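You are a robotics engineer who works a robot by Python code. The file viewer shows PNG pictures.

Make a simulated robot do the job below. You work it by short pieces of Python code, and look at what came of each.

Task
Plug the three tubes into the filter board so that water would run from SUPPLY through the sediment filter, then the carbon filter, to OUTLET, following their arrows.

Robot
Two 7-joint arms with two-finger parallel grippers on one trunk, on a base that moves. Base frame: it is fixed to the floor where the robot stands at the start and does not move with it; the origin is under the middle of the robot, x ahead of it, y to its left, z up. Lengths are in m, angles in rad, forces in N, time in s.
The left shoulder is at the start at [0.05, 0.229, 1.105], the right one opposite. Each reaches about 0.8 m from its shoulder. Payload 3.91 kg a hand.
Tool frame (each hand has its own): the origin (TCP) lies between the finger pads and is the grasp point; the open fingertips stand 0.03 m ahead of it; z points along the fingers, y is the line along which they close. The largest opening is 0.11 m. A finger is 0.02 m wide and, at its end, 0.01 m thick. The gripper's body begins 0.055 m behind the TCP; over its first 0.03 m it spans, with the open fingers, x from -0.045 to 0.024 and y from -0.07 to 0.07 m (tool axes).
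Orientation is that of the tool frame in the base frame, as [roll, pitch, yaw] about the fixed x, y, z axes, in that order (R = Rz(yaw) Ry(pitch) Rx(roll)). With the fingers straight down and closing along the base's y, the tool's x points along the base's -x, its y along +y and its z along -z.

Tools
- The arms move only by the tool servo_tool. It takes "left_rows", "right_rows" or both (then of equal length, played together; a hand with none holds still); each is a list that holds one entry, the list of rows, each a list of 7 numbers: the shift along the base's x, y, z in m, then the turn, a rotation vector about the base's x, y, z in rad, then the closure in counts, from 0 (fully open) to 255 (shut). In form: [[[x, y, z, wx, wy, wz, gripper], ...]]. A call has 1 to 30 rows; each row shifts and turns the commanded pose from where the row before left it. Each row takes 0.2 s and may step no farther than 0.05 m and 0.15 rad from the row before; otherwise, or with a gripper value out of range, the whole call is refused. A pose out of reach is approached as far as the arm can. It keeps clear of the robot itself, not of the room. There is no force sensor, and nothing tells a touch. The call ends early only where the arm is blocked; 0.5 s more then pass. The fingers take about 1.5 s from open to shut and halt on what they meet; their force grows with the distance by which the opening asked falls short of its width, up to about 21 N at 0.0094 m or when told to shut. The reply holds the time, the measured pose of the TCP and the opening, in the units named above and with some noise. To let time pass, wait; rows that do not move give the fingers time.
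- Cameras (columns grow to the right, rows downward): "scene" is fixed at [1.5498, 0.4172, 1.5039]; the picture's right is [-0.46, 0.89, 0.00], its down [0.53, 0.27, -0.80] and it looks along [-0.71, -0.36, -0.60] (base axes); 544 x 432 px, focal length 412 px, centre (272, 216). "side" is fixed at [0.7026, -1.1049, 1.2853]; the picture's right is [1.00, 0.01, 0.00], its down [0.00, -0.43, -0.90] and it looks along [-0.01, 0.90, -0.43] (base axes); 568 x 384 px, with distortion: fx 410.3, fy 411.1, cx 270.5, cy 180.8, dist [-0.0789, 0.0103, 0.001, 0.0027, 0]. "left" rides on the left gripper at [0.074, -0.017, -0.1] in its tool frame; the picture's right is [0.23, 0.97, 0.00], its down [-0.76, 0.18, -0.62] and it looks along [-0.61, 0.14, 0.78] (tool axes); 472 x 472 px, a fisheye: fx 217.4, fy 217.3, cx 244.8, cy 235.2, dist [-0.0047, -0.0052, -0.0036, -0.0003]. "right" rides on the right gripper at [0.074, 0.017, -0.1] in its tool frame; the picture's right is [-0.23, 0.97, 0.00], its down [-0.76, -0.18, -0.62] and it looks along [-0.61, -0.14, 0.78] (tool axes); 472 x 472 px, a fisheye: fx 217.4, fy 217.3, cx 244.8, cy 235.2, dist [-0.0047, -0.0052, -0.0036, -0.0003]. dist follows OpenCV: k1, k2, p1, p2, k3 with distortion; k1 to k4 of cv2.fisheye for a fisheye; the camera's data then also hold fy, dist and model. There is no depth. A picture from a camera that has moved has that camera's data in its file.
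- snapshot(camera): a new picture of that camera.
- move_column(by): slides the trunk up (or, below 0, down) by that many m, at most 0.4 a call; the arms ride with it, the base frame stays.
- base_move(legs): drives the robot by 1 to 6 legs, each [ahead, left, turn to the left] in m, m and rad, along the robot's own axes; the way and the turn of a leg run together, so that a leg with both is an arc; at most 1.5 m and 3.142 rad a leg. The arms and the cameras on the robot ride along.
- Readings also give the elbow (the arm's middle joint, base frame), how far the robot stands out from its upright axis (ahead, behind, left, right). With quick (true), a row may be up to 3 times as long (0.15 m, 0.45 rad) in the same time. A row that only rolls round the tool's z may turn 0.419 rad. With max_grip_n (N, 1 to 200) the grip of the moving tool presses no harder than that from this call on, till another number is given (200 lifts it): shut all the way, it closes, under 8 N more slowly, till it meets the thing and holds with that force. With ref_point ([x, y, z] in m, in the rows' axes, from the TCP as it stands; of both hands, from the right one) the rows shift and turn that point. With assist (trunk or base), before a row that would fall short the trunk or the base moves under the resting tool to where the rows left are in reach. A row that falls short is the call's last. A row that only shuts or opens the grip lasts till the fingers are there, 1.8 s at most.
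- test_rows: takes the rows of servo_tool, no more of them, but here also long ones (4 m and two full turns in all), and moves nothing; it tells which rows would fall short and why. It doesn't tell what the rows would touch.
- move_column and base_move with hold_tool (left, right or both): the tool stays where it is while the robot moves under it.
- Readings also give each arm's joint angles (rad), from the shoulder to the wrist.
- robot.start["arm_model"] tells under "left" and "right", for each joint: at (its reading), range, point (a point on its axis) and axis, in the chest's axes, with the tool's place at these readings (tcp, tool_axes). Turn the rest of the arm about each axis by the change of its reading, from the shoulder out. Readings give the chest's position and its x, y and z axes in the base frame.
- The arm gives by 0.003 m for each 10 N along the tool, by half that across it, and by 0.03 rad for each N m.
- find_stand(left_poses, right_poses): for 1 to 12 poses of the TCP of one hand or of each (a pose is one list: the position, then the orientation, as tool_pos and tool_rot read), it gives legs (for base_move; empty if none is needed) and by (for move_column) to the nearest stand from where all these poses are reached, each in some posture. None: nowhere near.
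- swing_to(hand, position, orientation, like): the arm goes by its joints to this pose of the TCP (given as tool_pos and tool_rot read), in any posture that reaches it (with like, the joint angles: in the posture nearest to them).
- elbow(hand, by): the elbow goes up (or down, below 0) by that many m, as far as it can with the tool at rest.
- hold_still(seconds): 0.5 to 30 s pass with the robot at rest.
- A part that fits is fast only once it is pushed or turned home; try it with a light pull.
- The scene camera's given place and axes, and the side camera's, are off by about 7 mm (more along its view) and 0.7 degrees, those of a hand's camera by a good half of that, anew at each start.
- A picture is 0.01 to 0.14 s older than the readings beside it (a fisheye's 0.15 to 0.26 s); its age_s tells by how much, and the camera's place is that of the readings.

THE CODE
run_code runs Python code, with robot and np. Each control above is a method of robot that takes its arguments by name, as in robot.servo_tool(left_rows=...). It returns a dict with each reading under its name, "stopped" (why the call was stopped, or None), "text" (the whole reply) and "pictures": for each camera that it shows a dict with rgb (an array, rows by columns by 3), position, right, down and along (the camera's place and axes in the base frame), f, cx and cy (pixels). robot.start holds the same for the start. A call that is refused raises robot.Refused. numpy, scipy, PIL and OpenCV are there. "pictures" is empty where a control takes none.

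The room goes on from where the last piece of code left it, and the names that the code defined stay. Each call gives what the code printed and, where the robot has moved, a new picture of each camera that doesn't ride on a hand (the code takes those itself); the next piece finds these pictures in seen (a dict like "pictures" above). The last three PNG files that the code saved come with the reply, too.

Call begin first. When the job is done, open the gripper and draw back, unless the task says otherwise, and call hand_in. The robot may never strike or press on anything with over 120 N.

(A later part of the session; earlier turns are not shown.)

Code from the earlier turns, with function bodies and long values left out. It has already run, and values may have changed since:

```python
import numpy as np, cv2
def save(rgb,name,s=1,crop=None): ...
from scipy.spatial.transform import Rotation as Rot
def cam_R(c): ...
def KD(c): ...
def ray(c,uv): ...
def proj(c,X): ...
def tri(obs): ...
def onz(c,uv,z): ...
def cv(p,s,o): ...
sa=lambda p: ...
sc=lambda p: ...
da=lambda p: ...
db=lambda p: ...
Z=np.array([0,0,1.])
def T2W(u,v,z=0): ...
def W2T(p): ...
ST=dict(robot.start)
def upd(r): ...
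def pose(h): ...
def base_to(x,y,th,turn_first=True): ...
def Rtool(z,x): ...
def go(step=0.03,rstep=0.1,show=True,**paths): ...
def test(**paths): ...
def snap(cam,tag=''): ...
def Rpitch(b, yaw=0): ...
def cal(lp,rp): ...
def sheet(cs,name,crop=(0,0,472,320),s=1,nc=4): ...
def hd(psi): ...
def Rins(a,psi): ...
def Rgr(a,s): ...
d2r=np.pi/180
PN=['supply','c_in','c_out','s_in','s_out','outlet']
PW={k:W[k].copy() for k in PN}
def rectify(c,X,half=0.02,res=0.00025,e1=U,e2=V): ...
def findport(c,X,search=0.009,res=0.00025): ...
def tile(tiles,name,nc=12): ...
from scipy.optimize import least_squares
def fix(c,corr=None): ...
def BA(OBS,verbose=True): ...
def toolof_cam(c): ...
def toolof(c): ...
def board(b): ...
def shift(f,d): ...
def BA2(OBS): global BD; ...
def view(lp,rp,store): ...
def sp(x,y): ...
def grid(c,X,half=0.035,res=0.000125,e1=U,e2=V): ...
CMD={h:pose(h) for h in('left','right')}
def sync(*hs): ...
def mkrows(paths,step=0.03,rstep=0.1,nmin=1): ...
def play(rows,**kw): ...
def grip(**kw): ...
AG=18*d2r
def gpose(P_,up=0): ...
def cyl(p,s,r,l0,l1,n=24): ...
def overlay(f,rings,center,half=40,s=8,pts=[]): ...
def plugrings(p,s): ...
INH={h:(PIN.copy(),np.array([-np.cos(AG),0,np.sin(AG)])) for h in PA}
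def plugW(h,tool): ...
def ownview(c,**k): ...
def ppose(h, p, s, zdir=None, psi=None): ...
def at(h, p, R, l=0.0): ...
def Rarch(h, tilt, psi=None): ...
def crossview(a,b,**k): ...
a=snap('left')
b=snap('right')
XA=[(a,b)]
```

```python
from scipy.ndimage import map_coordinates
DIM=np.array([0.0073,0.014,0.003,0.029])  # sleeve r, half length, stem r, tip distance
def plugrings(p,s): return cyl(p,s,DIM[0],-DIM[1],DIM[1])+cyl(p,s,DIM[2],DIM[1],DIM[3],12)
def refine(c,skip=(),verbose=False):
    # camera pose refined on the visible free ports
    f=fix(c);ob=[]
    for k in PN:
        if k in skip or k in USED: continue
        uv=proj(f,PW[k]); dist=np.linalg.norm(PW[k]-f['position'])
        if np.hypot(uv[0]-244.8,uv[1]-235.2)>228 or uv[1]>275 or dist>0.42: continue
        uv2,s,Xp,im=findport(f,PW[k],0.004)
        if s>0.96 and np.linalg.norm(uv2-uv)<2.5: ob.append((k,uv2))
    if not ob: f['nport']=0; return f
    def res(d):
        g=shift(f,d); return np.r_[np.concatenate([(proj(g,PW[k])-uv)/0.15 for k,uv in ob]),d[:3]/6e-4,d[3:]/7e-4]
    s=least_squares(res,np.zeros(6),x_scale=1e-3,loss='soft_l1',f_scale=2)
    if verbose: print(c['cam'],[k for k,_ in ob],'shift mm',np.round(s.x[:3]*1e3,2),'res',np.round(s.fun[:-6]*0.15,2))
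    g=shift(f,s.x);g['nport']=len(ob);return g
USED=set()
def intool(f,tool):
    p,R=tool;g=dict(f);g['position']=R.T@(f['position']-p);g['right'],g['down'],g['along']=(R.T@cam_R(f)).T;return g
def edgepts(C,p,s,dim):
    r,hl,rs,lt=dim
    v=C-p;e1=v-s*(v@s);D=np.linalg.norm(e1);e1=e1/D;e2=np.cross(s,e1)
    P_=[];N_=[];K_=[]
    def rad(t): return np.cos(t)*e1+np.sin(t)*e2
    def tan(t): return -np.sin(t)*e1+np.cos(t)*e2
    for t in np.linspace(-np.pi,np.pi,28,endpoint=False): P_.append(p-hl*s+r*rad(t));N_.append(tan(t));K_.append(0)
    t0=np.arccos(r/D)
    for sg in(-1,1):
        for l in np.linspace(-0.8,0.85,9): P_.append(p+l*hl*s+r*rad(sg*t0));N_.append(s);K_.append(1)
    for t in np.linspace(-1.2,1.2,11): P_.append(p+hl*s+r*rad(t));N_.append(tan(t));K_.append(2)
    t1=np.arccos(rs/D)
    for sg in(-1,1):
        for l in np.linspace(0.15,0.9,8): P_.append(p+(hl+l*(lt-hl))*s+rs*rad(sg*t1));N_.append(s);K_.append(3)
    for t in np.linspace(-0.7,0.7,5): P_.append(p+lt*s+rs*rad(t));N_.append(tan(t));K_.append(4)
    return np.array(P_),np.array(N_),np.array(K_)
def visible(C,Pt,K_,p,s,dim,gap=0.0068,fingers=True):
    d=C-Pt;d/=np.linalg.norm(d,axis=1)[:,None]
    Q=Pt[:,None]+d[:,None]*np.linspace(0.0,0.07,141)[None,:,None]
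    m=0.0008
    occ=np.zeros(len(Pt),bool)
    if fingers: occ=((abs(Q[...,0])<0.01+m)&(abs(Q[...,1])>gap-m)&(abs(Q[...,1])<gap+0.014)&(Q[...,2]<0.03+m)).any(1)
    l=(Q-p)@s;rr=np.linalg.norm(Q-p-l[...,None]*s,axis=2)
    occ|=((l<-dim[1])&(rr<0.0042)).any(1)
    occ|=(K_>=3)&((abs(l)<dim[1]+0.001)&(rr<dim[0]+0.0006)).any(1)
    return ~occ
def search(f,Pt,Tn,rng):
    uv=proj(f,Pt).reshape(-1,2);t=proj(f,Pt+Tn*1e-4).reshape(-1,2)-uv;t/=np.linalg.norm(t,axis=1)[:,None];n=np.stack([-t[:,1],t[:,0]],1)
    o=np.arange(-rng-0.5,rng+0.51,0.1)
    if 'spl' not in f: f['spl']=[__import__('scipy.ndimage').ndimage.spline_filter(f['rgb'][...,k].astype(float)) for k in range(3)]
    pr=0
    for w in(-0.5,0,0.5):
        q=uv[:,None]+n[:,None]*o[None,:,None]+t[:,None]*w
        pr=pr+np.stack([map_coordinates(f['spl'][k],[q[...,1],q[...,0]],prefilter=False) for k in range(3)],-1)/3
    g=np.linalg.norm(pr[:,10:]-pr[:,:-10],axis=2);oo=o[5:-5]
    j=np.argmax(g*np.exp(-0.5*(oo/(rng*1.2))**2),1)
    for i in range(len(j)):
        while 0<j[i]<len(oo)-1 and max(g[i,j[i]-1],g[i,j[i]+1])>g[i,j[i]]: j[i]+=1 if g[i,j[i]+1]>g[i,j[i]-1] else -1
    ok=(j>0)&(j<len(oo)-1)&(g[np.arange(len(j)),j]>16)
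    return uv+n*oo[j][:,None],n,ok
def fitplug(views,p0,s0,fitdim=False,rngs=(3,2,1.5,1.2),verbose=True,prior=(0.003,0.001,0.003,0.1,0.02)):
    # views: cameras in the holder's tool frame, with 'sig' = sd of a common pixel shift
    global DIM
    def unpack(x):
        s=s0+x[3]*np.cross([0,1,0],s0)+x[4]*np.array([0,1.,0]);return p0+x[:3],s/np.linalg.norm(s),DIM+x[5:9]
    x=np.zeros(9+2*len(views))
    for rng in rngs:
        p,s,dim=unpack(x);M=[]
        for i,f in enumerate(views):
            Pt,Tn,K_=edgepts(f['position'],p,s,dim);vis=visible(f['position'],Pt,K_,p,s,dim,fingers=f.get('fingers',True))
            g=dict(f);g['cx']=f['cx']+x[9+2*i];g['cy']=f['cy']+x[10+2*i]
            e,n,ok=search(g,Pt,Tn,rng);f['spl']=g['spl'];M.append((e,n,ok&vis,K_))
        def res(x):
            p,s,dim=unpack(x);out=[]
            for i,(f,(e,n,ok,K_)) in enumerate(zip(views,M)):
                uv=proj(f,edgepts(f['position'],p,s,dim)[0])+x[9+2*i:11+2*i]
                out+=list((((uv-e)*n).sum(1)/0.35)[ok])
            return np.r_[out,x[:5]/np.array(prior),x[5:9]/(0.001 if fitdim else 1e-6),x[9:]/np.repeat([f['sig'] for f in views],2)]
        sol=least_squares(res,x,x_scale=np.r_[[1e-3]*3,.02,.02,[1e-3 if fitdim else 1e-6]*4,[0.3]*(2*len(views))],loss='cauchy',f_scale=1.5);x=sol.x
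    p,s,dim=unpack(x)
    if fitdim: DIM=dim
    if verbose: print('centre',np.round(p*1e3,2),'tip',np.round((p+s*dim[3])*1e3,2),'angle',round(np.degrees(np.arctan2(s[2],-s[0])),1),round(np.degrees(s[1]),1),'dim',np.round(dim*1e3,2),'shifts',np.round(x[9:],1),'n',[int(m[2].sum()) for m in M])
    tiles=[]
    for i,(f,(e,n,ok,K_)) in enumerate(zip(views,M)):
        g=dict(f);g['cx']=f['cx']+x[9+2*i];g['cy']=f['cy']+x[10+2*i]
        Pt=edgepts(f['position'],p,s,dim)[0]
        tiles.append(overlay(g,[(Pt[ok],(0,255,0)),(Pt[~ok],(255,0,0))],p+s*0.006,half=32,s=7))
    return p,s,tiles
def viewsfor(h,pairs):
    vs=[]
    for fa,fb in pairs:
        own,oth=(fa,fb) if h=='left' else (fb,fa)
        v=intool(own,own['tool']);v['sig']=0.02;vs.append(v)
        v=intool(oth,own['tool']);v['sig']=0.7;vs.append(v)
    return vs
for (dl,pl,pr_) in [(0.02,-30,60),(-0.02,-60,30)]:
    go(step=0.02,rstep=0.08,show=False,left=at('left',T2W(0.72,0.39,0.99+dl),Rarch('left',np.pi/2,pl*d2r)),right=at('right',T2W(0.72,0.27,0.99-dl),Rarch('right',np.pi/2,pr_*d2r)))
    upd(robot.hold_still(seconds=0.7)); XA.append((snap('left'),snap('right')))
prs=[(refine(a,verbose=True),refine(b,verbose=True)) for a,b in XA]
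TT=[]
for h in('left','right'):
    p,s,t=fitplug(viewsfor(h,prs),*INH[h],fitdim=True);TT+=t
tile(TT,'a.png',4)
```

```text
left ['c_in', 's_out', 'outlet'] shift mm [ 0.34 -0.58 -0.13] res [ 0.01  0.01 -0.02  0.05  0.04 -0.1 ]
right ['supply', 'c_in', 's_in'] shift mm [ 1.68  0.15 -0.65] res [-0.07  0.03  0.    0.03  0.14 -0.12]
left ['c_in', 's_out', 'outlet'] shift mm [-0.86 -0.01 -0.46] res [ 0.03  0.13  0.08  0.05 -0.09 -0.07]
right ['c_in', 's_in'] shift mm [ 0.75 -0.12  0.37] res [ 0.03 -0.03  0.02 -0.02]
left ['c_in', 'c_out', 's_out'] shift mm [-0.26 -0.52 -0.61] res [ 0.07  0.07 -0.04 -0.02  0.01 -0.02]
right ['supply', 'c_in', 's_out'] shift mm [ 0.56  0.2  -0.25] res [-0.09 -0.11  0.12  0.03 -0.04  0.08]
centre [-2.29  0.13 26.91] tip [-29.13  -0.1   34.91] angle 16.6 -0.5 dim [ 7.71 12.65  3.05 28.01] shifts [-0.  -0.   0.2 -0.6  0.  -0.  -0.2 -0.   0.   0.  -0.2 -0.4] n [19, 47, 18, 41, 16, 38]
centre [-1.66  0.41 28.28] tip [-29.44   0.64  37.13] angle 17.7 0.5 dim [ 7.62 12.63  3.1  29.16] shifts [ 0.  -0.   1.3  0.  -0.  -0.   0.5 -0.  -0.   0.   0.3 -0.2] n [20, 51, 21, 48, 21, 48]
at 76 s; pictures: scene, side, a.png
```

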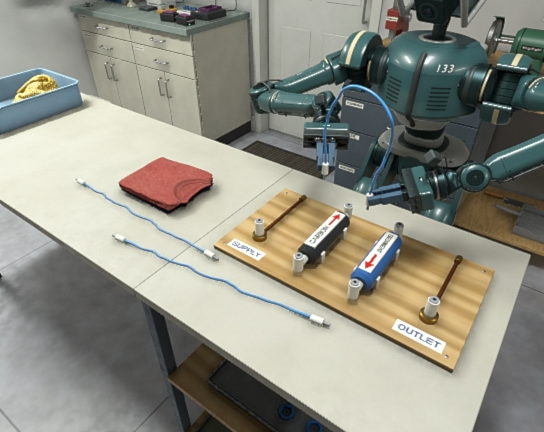

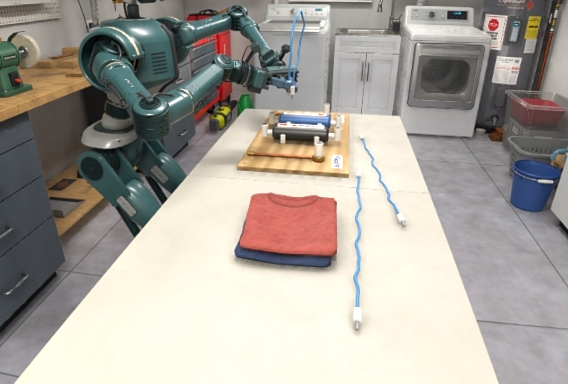

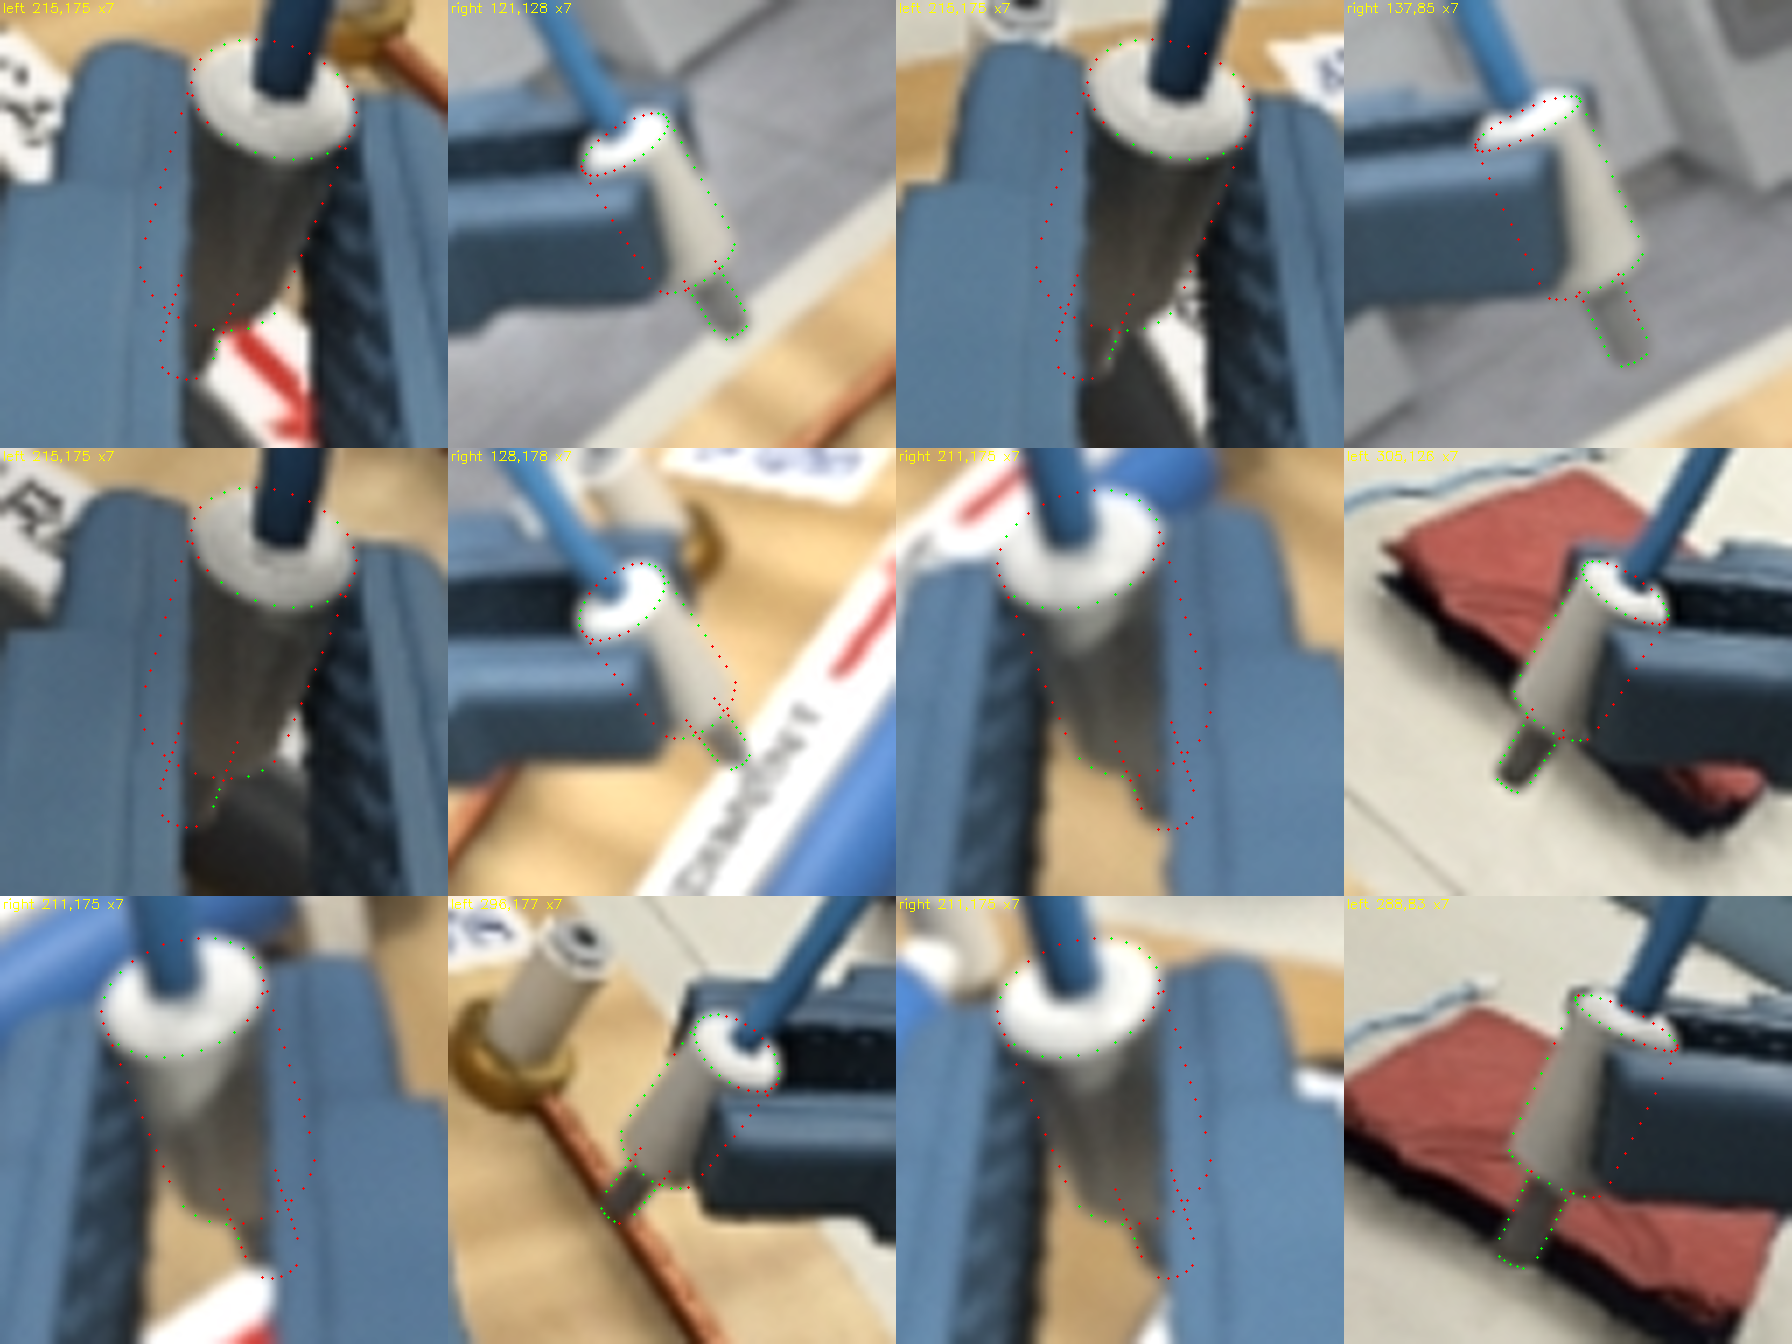

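```python
DIM=np.array([0.0076,0.0127,0.00305,0.0286])
for h in('left','right'):
    p,s,t=fitplug(viewsfor(h,prs),*INH[h]);INH[h]=(p,s)
def Rdown(h,psi):
    # tool orientation with the held plug exactly vertical and the fingers heading psi
    s=INH[h][1];z=np.array([0,0,1.]);f=z-s*(z@s);f/=np.linalg.norm(f)
    A=np.stack([s,f,np.cross(s,f)],1);d=hd(psi);B=np.stack([-Z,d,np.cross(-Z,d)],1)
    return B@A.T
def tipat(h,p,psi): return at(h,p,Rdown(h,psi),DIM[3])
tl=tipat('left',T2W(0.775,0.285,0.935),-25*d2r);tr=tipat('right',PW['supply']+Z*0.03,65*d2r)
test(left=tl,right=tr)
```

```text
centre [-2.39  0.02 26.88] tip [-29.81  -0.33  34.98] angle 16.5 -0.7 dim [ 7.6  12.7   3.05 28.6 ] shifts [-0.  -0.   0.2 -0.7  0.  -0.  -0.2 -0.2  0.   0.  -0.2 -0.4] n [18, 47, 17, 43, 17, 37]
centre [-1.73  0.36 28.4 ] tip [-28.96   0.47  37.17] angle 17.9 0.2 dim [ 7.6  12.7   3.05 28.6 ] shifts [ 0.  -0.   1.3  0.   0.  -0.   0.6 -0.1 -0.   0.   0.4 -0.1] n [21, 50, 22, 45, 22, 48]
every row is in reach
at 76 s; pictures: scene, side
```

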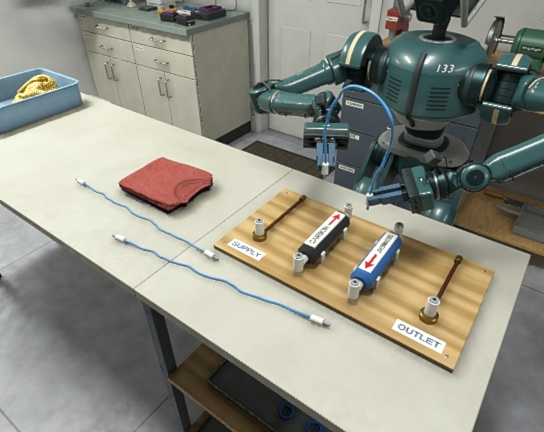

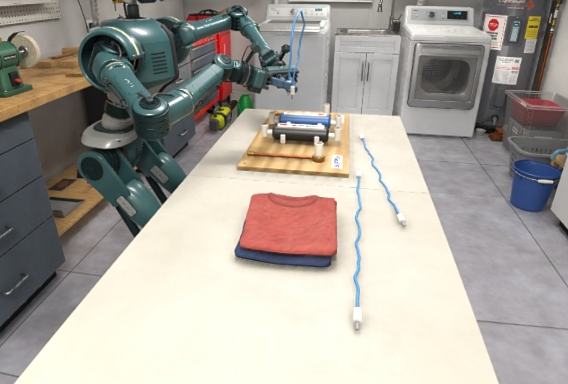

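```python
up=lambda t,d:(t[0]+Z*d,t[1])
go(step=0.02,rstep=0.08,left=[up(tl,0.04),tl],right=[up(tr,0.04),tr])
go(step=0.008,right=tipat('right',PW['supply']+Z*0.008,65*d2r))
OTH={'left':'right','right':'left'}
def measure(h,port,name='a.png',wait=0.6):
    if wait: upd(robot.hold_still(seconds=wait))
    own=refine(snap(h),verbose=True);oth=refine(snap(OTH[h]),verbose=True)
    v1=intool(own,own['tool']);v1['sig']=0.02;v2=intool(oth,own['tool']);v2['sig']=0.4
    p,s,t=fitplug([v1,v2],*INH[h],rngs=(2,1.5,1.2),prior=(0.0006,0.0004,0.0006,0.02,0.01))
    P0,R0=own['tool']
    tip=P0+R0@(p+s*DIM[3]); tip0=P0+R0@(INH[h][0]+INH[h][1]*DIM[3]); tipc=CMD[h][0]+CMD[h][1]@(INH[h][0]+INH[h][1]*DIM[3])
    print('tip-port (u,v,z) mm: fit',np.round(W2T(tip-PW[port])*1e3,2),'own',np.round(W2T(tip0-PW[port])*1e3,2),'cmd',np.round(W2T(tipc-PW[port])*1e3,2),'dir',W2T(R0@s))
    ims=[]
    for f in(own,oth):
        ims.append(overlay(f,plugrings(P0+R0@p,R0@s)+[(cyl(PW[port],Z,0.0035,0,0,12)[0],(0,255,0)),(cyl(PW[port],Z,0.0085,0,0)[0],(0,255,0))],tip+Z*0.008,half=36,s=10))
    tile(ims,name,2)
    return tip-PW[port],tip0-PW[port],(p,s),own,oth
m=measure('right','supply')
sheet([m[3],m[4]],'b.png',(0,0,472,320),2,2)
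```

```text
left T [0.7511 0.2933 0.9739] err mm [-1.5 -2.1  0.4] rot [-0.002 -0.001 -0.002] q [ 1.92  0.23 -2.24  1.8   0.12 -0.89 -0.98] open 0.0137
right T [0.8171 0.1347 0.9438] err mm [1.8 2.4 2.1] rot [-0.    -0.002 -0.004] q [ 1.11  0.75 -1.08  1.14 -0.79  0.87 -1.28] open 0.0136
right T [0.8157 0.1327 0.9202] err mm [0.1 0.7 0.5] rot [-0.001 -0.001 -0.003] q [ 1.06  0.73 -1.06  1.11 -0.78  0.87 -1.34] open 0.0136
left ['c_in', 's_out'] shift mm [ 0.12 -0.39 -0.43] res [-0.04  0.02  0.08 -0.01]
centre [-2.04  0.35 28.37] tip [-29.31   0.9   36.96] angle 17.5 1.1 dim [ 7.6  12.7   3.05 28.6 ] shifts [-0.  -0.   0.3  0. ] n [19, 47]
tip-port (u,v,z) mm: fit [ 0.64 -0.66  8.58] own [ 0.38 -0.2   8.86] cmd [-0.  0.  8.] dir [ 0.0135 -0.0126 -0.9998]
at 81 s; pictures: scene, side, a.png, b.png
```

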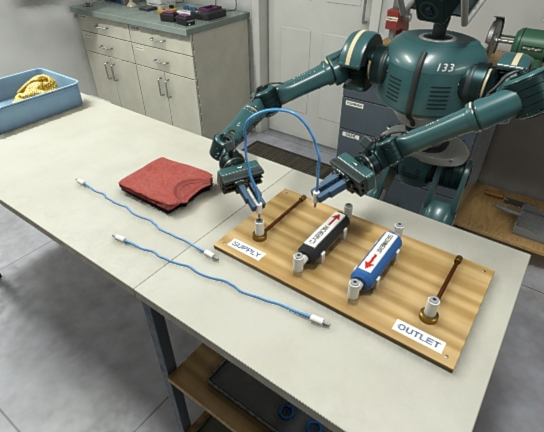

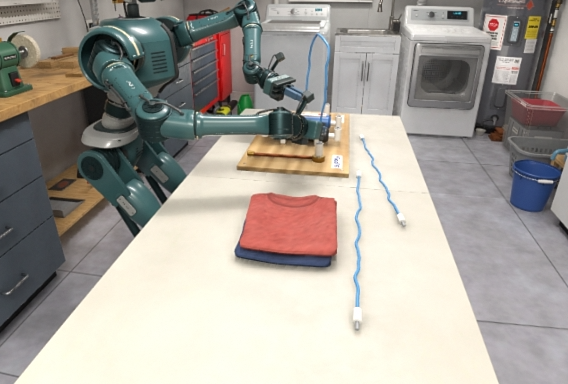

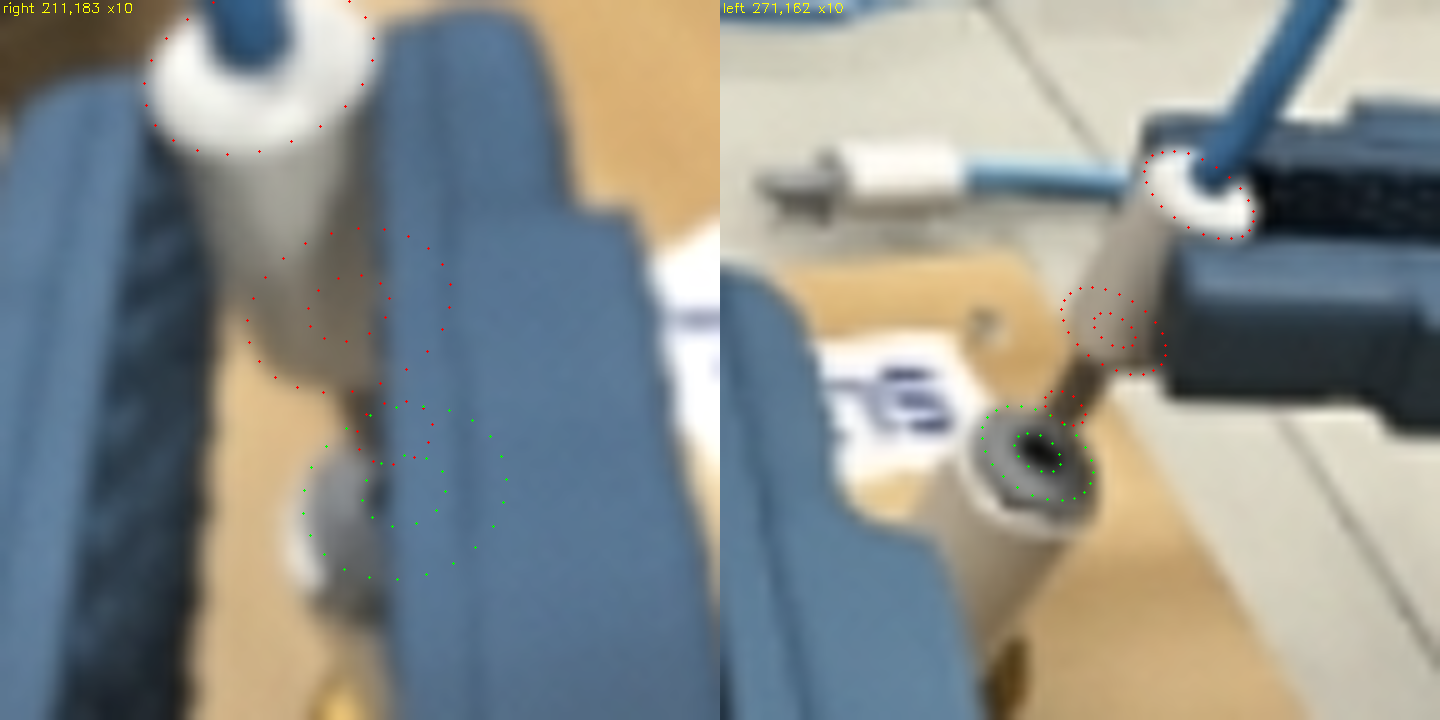

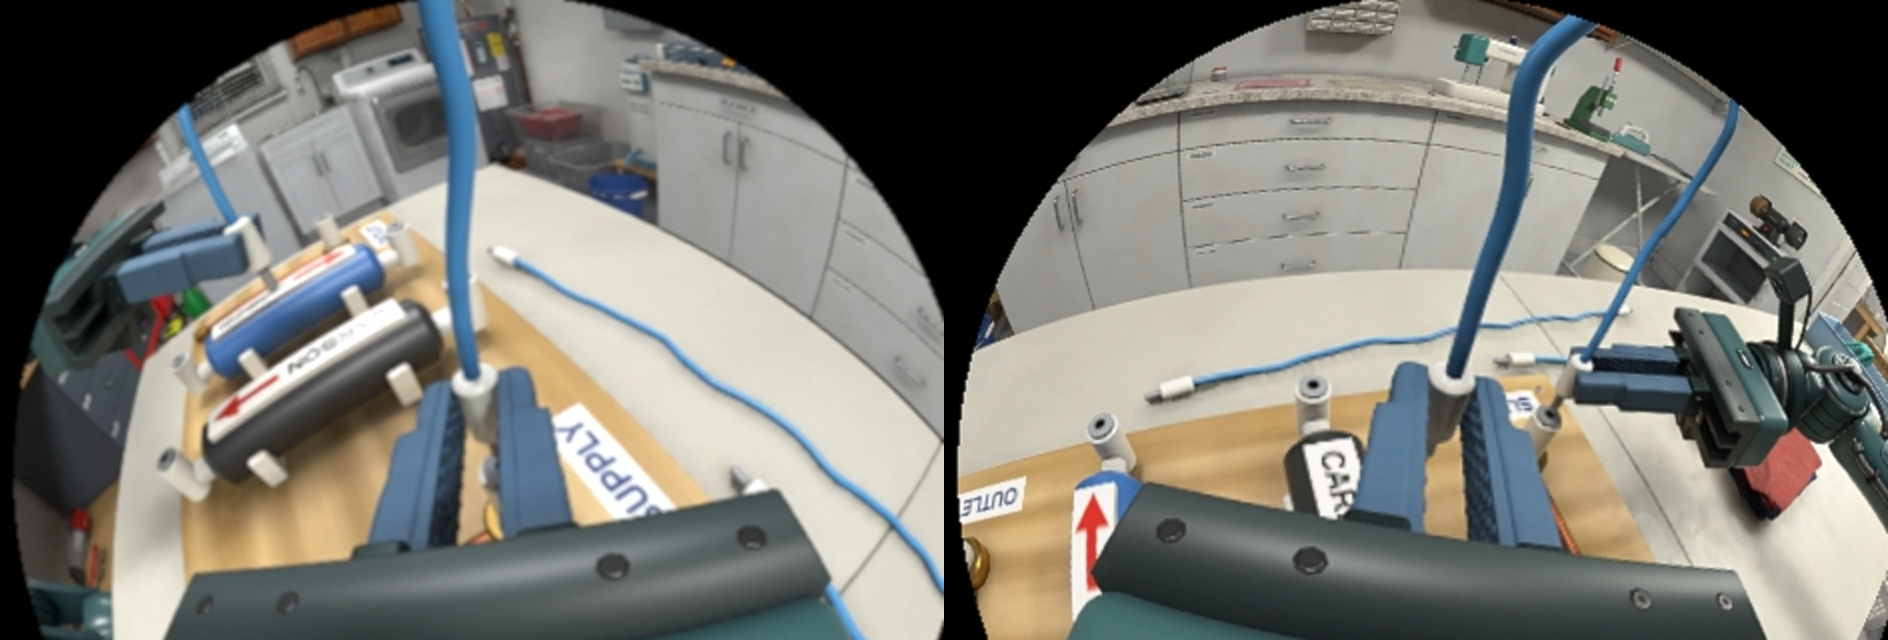

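```python
def nudge(h,du=0,dv=0,dz=0,step=0.003):
    p,R=CMD[h]; return go(step=step,show=False,**{h:(p+T2W(du,dv,dz)*1e-3,R)})
nudge('right',-0.5,0.45,-6.5)
m=measure('right','supply','a.png')
nudge('right',0,0,-6,step=0.0015)
m=measure('right','supply','b.png')
```

```text
left ['c_in', 's_out'] shift mm [ 0.12 -0.39 -0.43] res [-0.04  0.02  0.08 -0.01]
centre [-1.96  0.34 28.39] tip [-29.16   0.5   37.21] angle 18.0 0.3 dim [ 7.6  12.7   3.05 28.6 ] shifts [ 0.   0.   0.4 -0. ] n [20, 46]
tip-port (u,v,z) mm: fit [ 0.81  0.47 -0.48] own [ 0.79  0.51 -0.27] cmd [-0.5   0.45  1.5 ] dir [ 0.0048  0.0013 -1.    ]
left ['c_in', 's_out'] shift mm [ 0.22 -0.42 -0.43] res [-0.04  0.08  0.08 -0.08]
centre [-2.23  0.28 28.84] tip [-29.44   0.57  37.66] angle 18.0 0.6 dim [ 7.6  12.7   3.05 28.6 ] shifts [-0.   0.  -0.3 -0.5] n [17, 38]
tip-port (u,v,z) mm: fit [-0.39 -0.87 -4.3 ] own [-0.62 -1.11 -3.7 ] cmd [-0.5   0.45 -4.5 ] dir [ 0.0118 -0.0002 -0.9999]
at 85 s; pictures: scene, side, a.png, b.png
```

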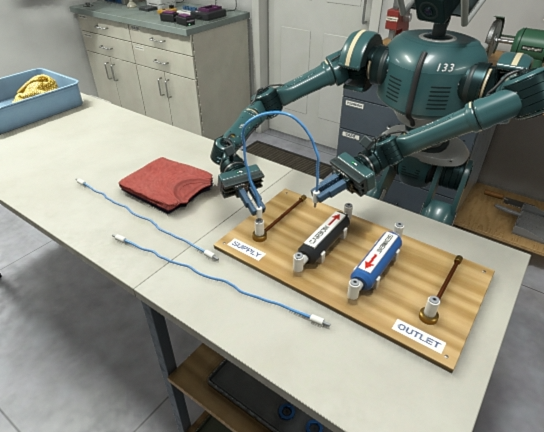

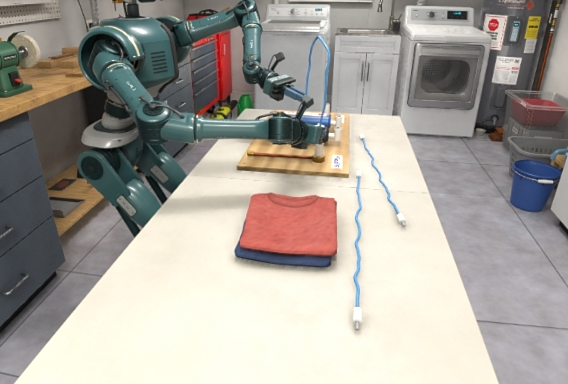

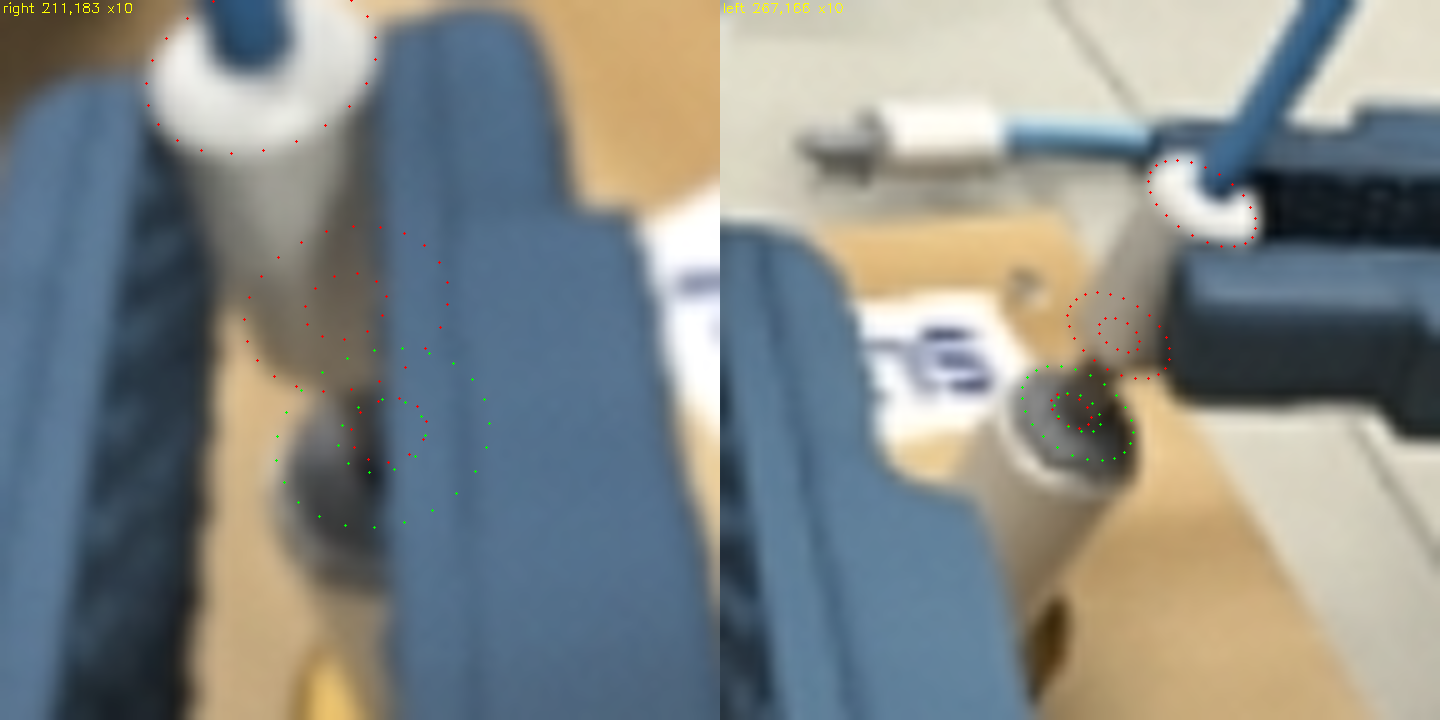

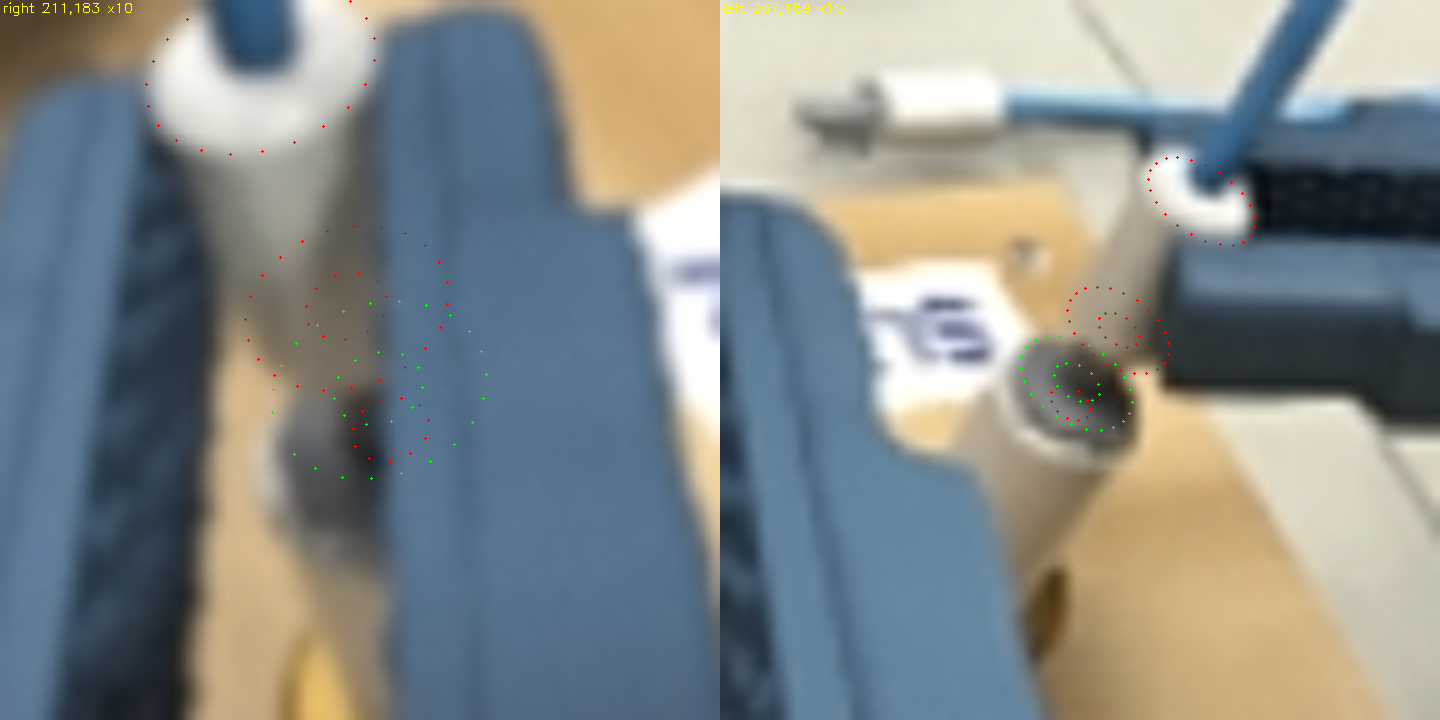

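```python
def depth(f,port,z0,rngs=(3,2,1.5),tool=None):
    # height of the sleeve's top face over the port, from one side camera (plug assumed upright, free xy)
    p=PW[port]+Z*(z0-DIM[1]); 
    best=None
    t=np.linspace(0,2*np.pi,36,endpoint=False);ring=np.stack([np.cos(t),np.sin(t),0*t],1)
    g=f['rgb'].astype(float).mean(2)
    d=PW[port]-f['position'];d[2]=0;d/=np.linalg.norm(d);e=np.cross(Z,d)
    for dz in np.arange(-0.008,0.0081,0.0002):
        for de in np.arange(-0.003,0.0031,0.0003):
            c=PW[port]+Z*(z0+dz)+e*de
            a=proj(f,c+ring*0.0062);b=proj(f,c+ring*0.009)
            v=(map_coordinates(g,[a[:,1],a[:,0]],order=1)-map_coordinates(g,[b[:,1],b[:,0]],order=1)).mean()
            if best is None or v>best[0]: best=(v,z0+dz,de)
    return best
def track(h,port,f_obs=None):
    own=fix(snap(h));c=snap(OTH[h]);oth=refine(c)
    tipc=CMD[h][0]+CMD[h][1]@(INH[h][0]+INH[h][1]*DIM[3])-PW[port]
    P0,R0=own['tool'];tip0=P0+R0@(INH[h][0]+INH[h][1]*DIM[3])-PW[port]
    v,zt_,de=depth(oth,port,tip0[2]+DIM[3]+DIM[1])
    print('cmd tip z %.1f  read'%(tipc[2]*1e3),np.round(W2T(tip0)*1e3,1),' seen tip z %.1f side %.1f (q %.0f)'%((zt_-DIM[3]-DIM[1])*1e3,de*1e3,v),'rot',np.round(Rot.from_matrix(R0@CMD[h][1].T).as_rotvec(),3),'open',ST[h+'_opening'])
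    p,s=plugW(h,own['tool'])
    return overlay(own,plugrings(p,s),p+s*0.012,half=32,s=6),overlay(oth,[],PW[port]+Z*0.015,half=32,s=6)
TT=[track('right','supply')]
for i in range(3):
    nudge('right',0,0,-3,step=0.0015);TT.append(track('right','supply'))
tile([t[0] for t in TT]+[t[1] for t in TT],'a.png',4)
```

```text
cmd tip z -4.5  read [-0.6 -1.1 -3.7]  seen tip z -2.9 side -0.3 (q 73) rot [-0.    -0.005 -0.007] open 0.0136
cmd tip z -7.5  read [-0.2 -0.6 -7. ]  seen tip z -4.4 side -0.6 (q 84) rot [-0.001 -0.006 -0.007] open 0.0136
cmd tip z -10.5  read [-0.2 -1.7 -9.1]  seen tip z -6.5 side -0.3 (q 82) rot [-0.002 -0.006 -0.007] open 0.0136
cmd tip z -13.5  read [-0.  -0.5 -8.7]  seen tip z -7.9 side -0.6 (q 75) rot [ 0.003 -0.007 -0.005] open 0.0136
at 87 s; pictures: scene, side, a.png
```

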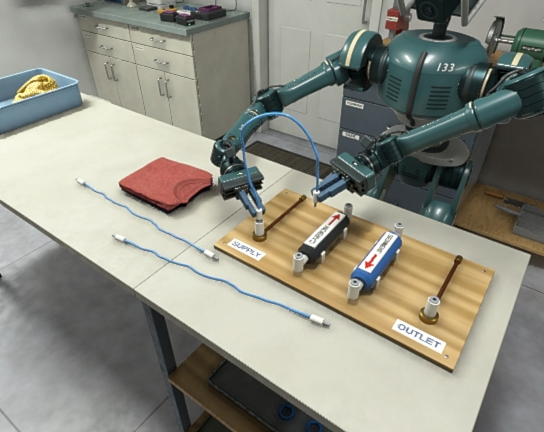

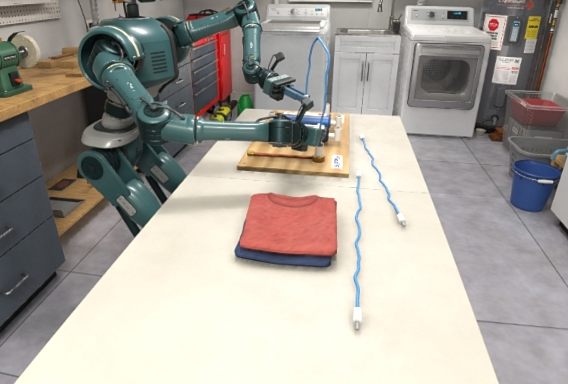

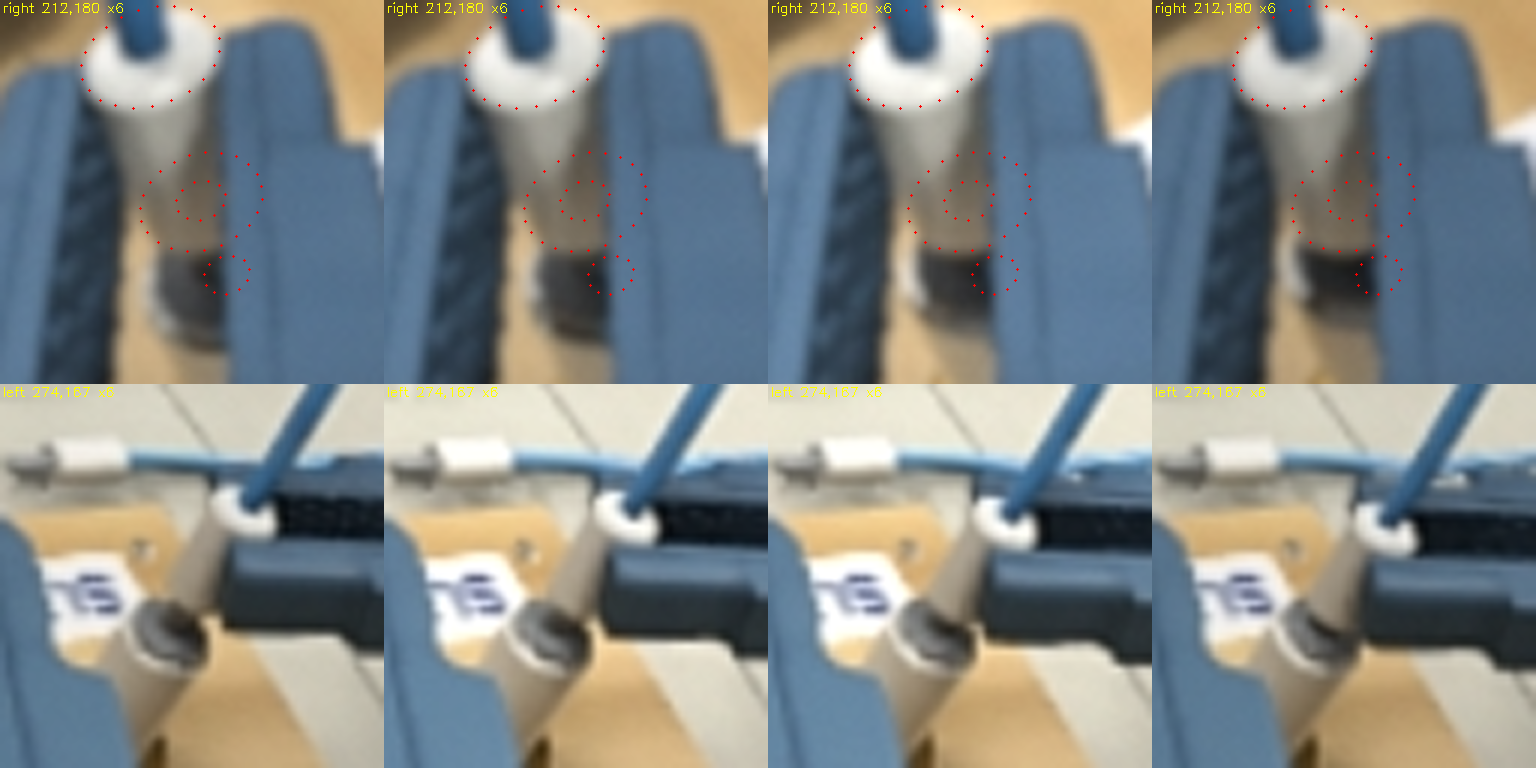

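```python
upd(robot.hold_still(seconds=0.7))
TT=[track('right','supply')]
for i in range(3):
    nudge('right',0,0,-2,step=0.001);upd(robot.hold_still(seconds=0.5));TT.append(track('right','supply'))
tile([t[0] for t in TT]+[t[1] for t in TT],'a.png',4)
```

```text
cmd tip z -13.5  read [ 0.1 -0.2 -9. ]  seen tip z -9.2 side -0.0 (q 80) rot [ 0.004 -0.007 -0.005] open 0.0136
cmd tip z -15.5  read [  0.8   0.2 -10.8]  seen tip z -9.2 side 0.3 (q 82) rot [ 0.006 -0.009 -0.004] open 0.0136
cmd tip z -17.5  read [ -0.2   0.1 -11.4]  seen tip z -9.8 side -0.0 (q 80) rot [ 0.006 -0.013 -0.007] open 0.0136
cmd tip z -19.5  read [  0.8   0.3 -12.6]  seen tip z -11.0 side 0.3 (q 74) rot [ 0.009 -0.017 -0.007] open 0.0136
at 91 s; pictures: scene, side, a.png
```

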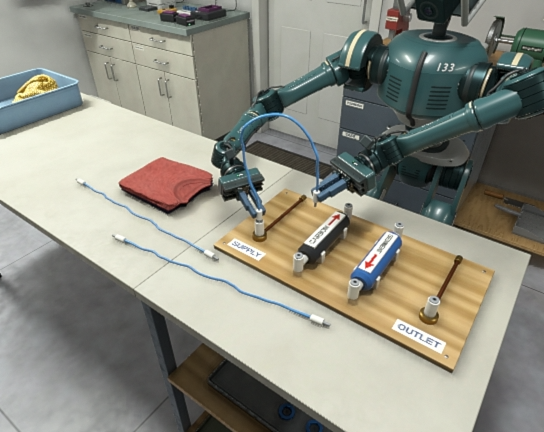

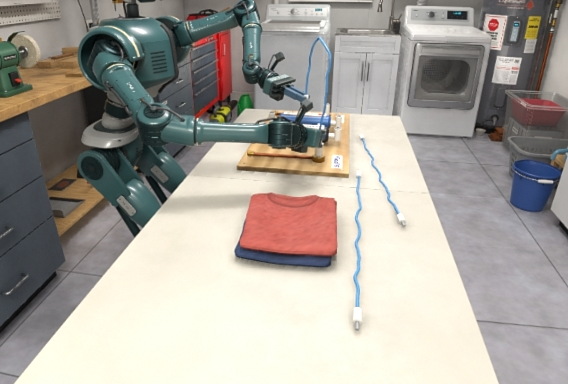

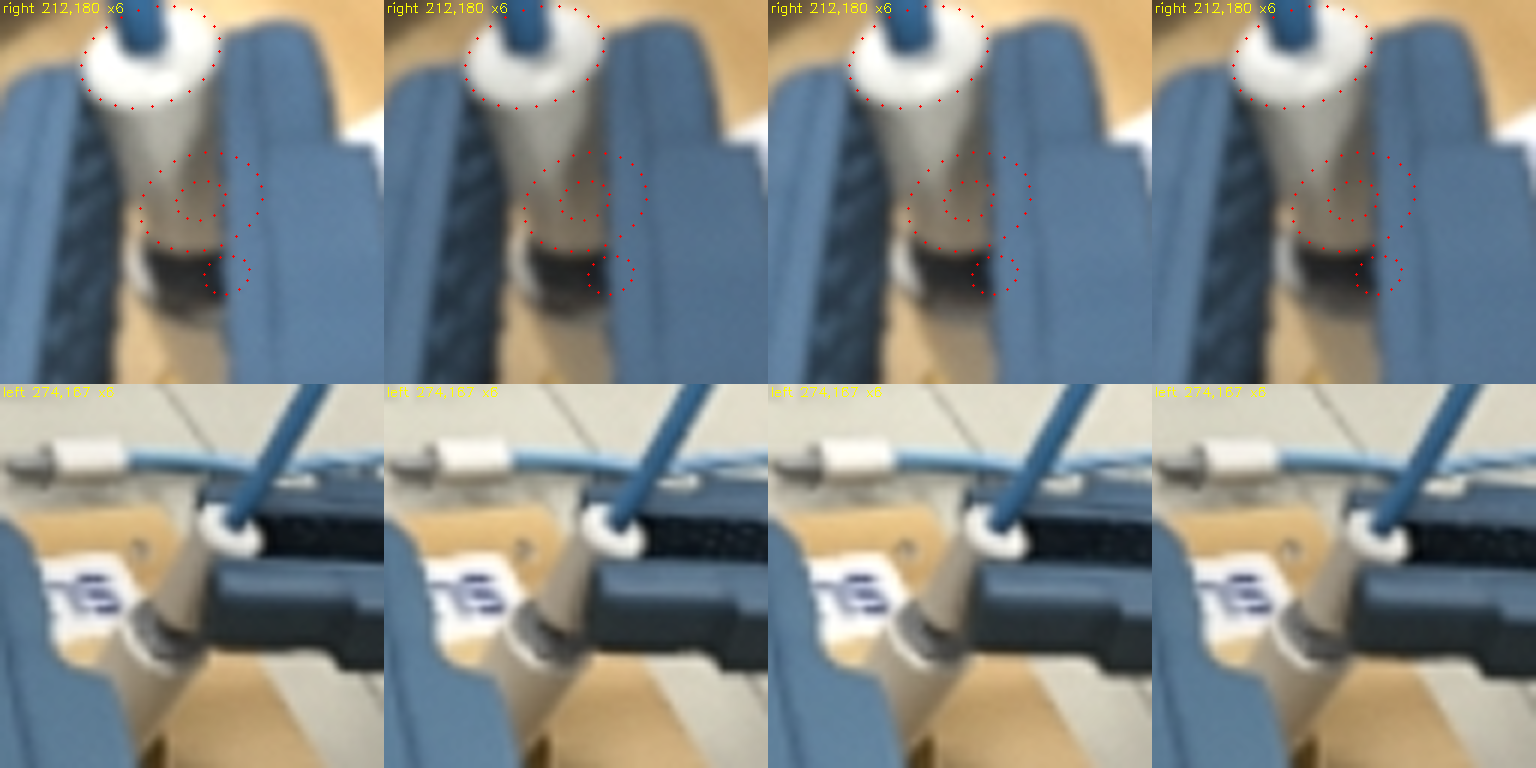

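```python
TT=[]
for i in range(2):
    nudge('right',0,0,-2,step=0.001);upd(robot.hold_still(seconds=0.5));TT.append(track('right','supply'))
tile([t[0] for t in TT]+[t[1] for t in TT],'a.png',4)
print(ST['right_joint angles'],ST['chest position'],ST['right_elbow'])
```

```text
cmd tip z -21.5  read [ -0.1   0.7 -13.8]  seen tip z -11.4 side 0.3 (q 83) rot [ 0.01  -0.017 -0.005] open 0.0136
cmd tip z -23.5  read [  0.6   0.6 -16.7]  seen tip z -13.9 side -0.0 (q 85) rot [ 0.008 -0.014 -0.005] open 0.0136
[1.011, 0.702, -1.037, 1.056, -0.757, 0.873, -1.426] [0.2249, 0.2894, 1.1052] [0.4252, -0.1623, 0.9786]
at 93 s; pictures: scene, side, a.png
```

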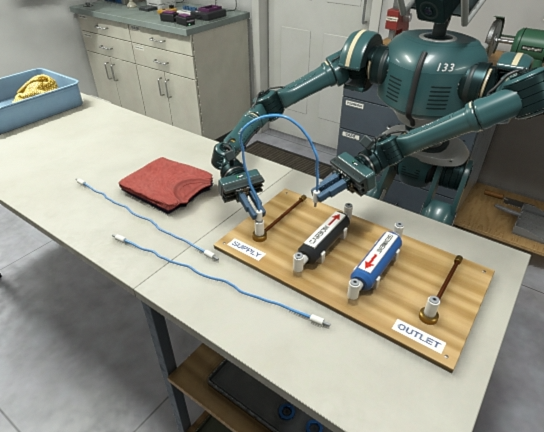

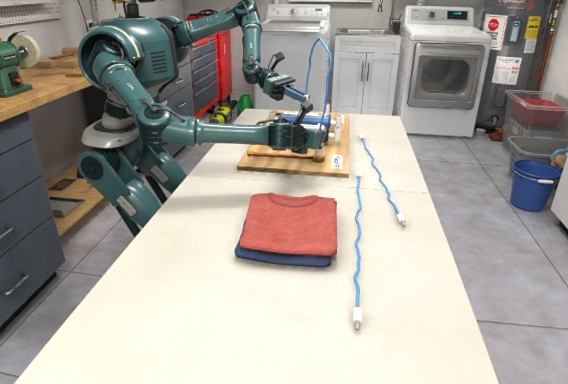

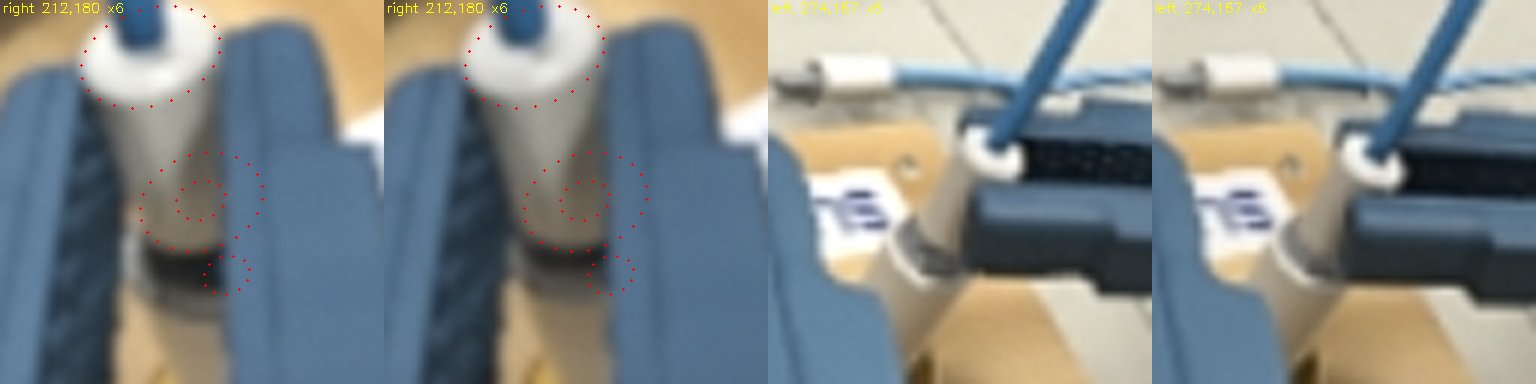

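```python
TT=[]
for i in range(2):
    nudge('right',0,0,-1.5,step=0.001);upd(robot.hold_still(seconds=0.6));TT.append(track('right','supply'))
tile([t[0] for t in TT]+[t[1] for t in TT],'a.png',4)
```

```text
cmd tip z -25.0  read [ -0.    0.5 -19.7]  seen tip z -15.1 side -0.3 (q 89) rot [ 0.007 -0.014 -0.005] open 0.0136
cmd tip z -26.5  read [  0.3  -0.7 -19.4]  seen tip z -15.4 side -0.0 (q 88) rot [ 0.008 -0.016 -0.007] open 0.0136
at 96 s; pictures: scene, side, a.png
```

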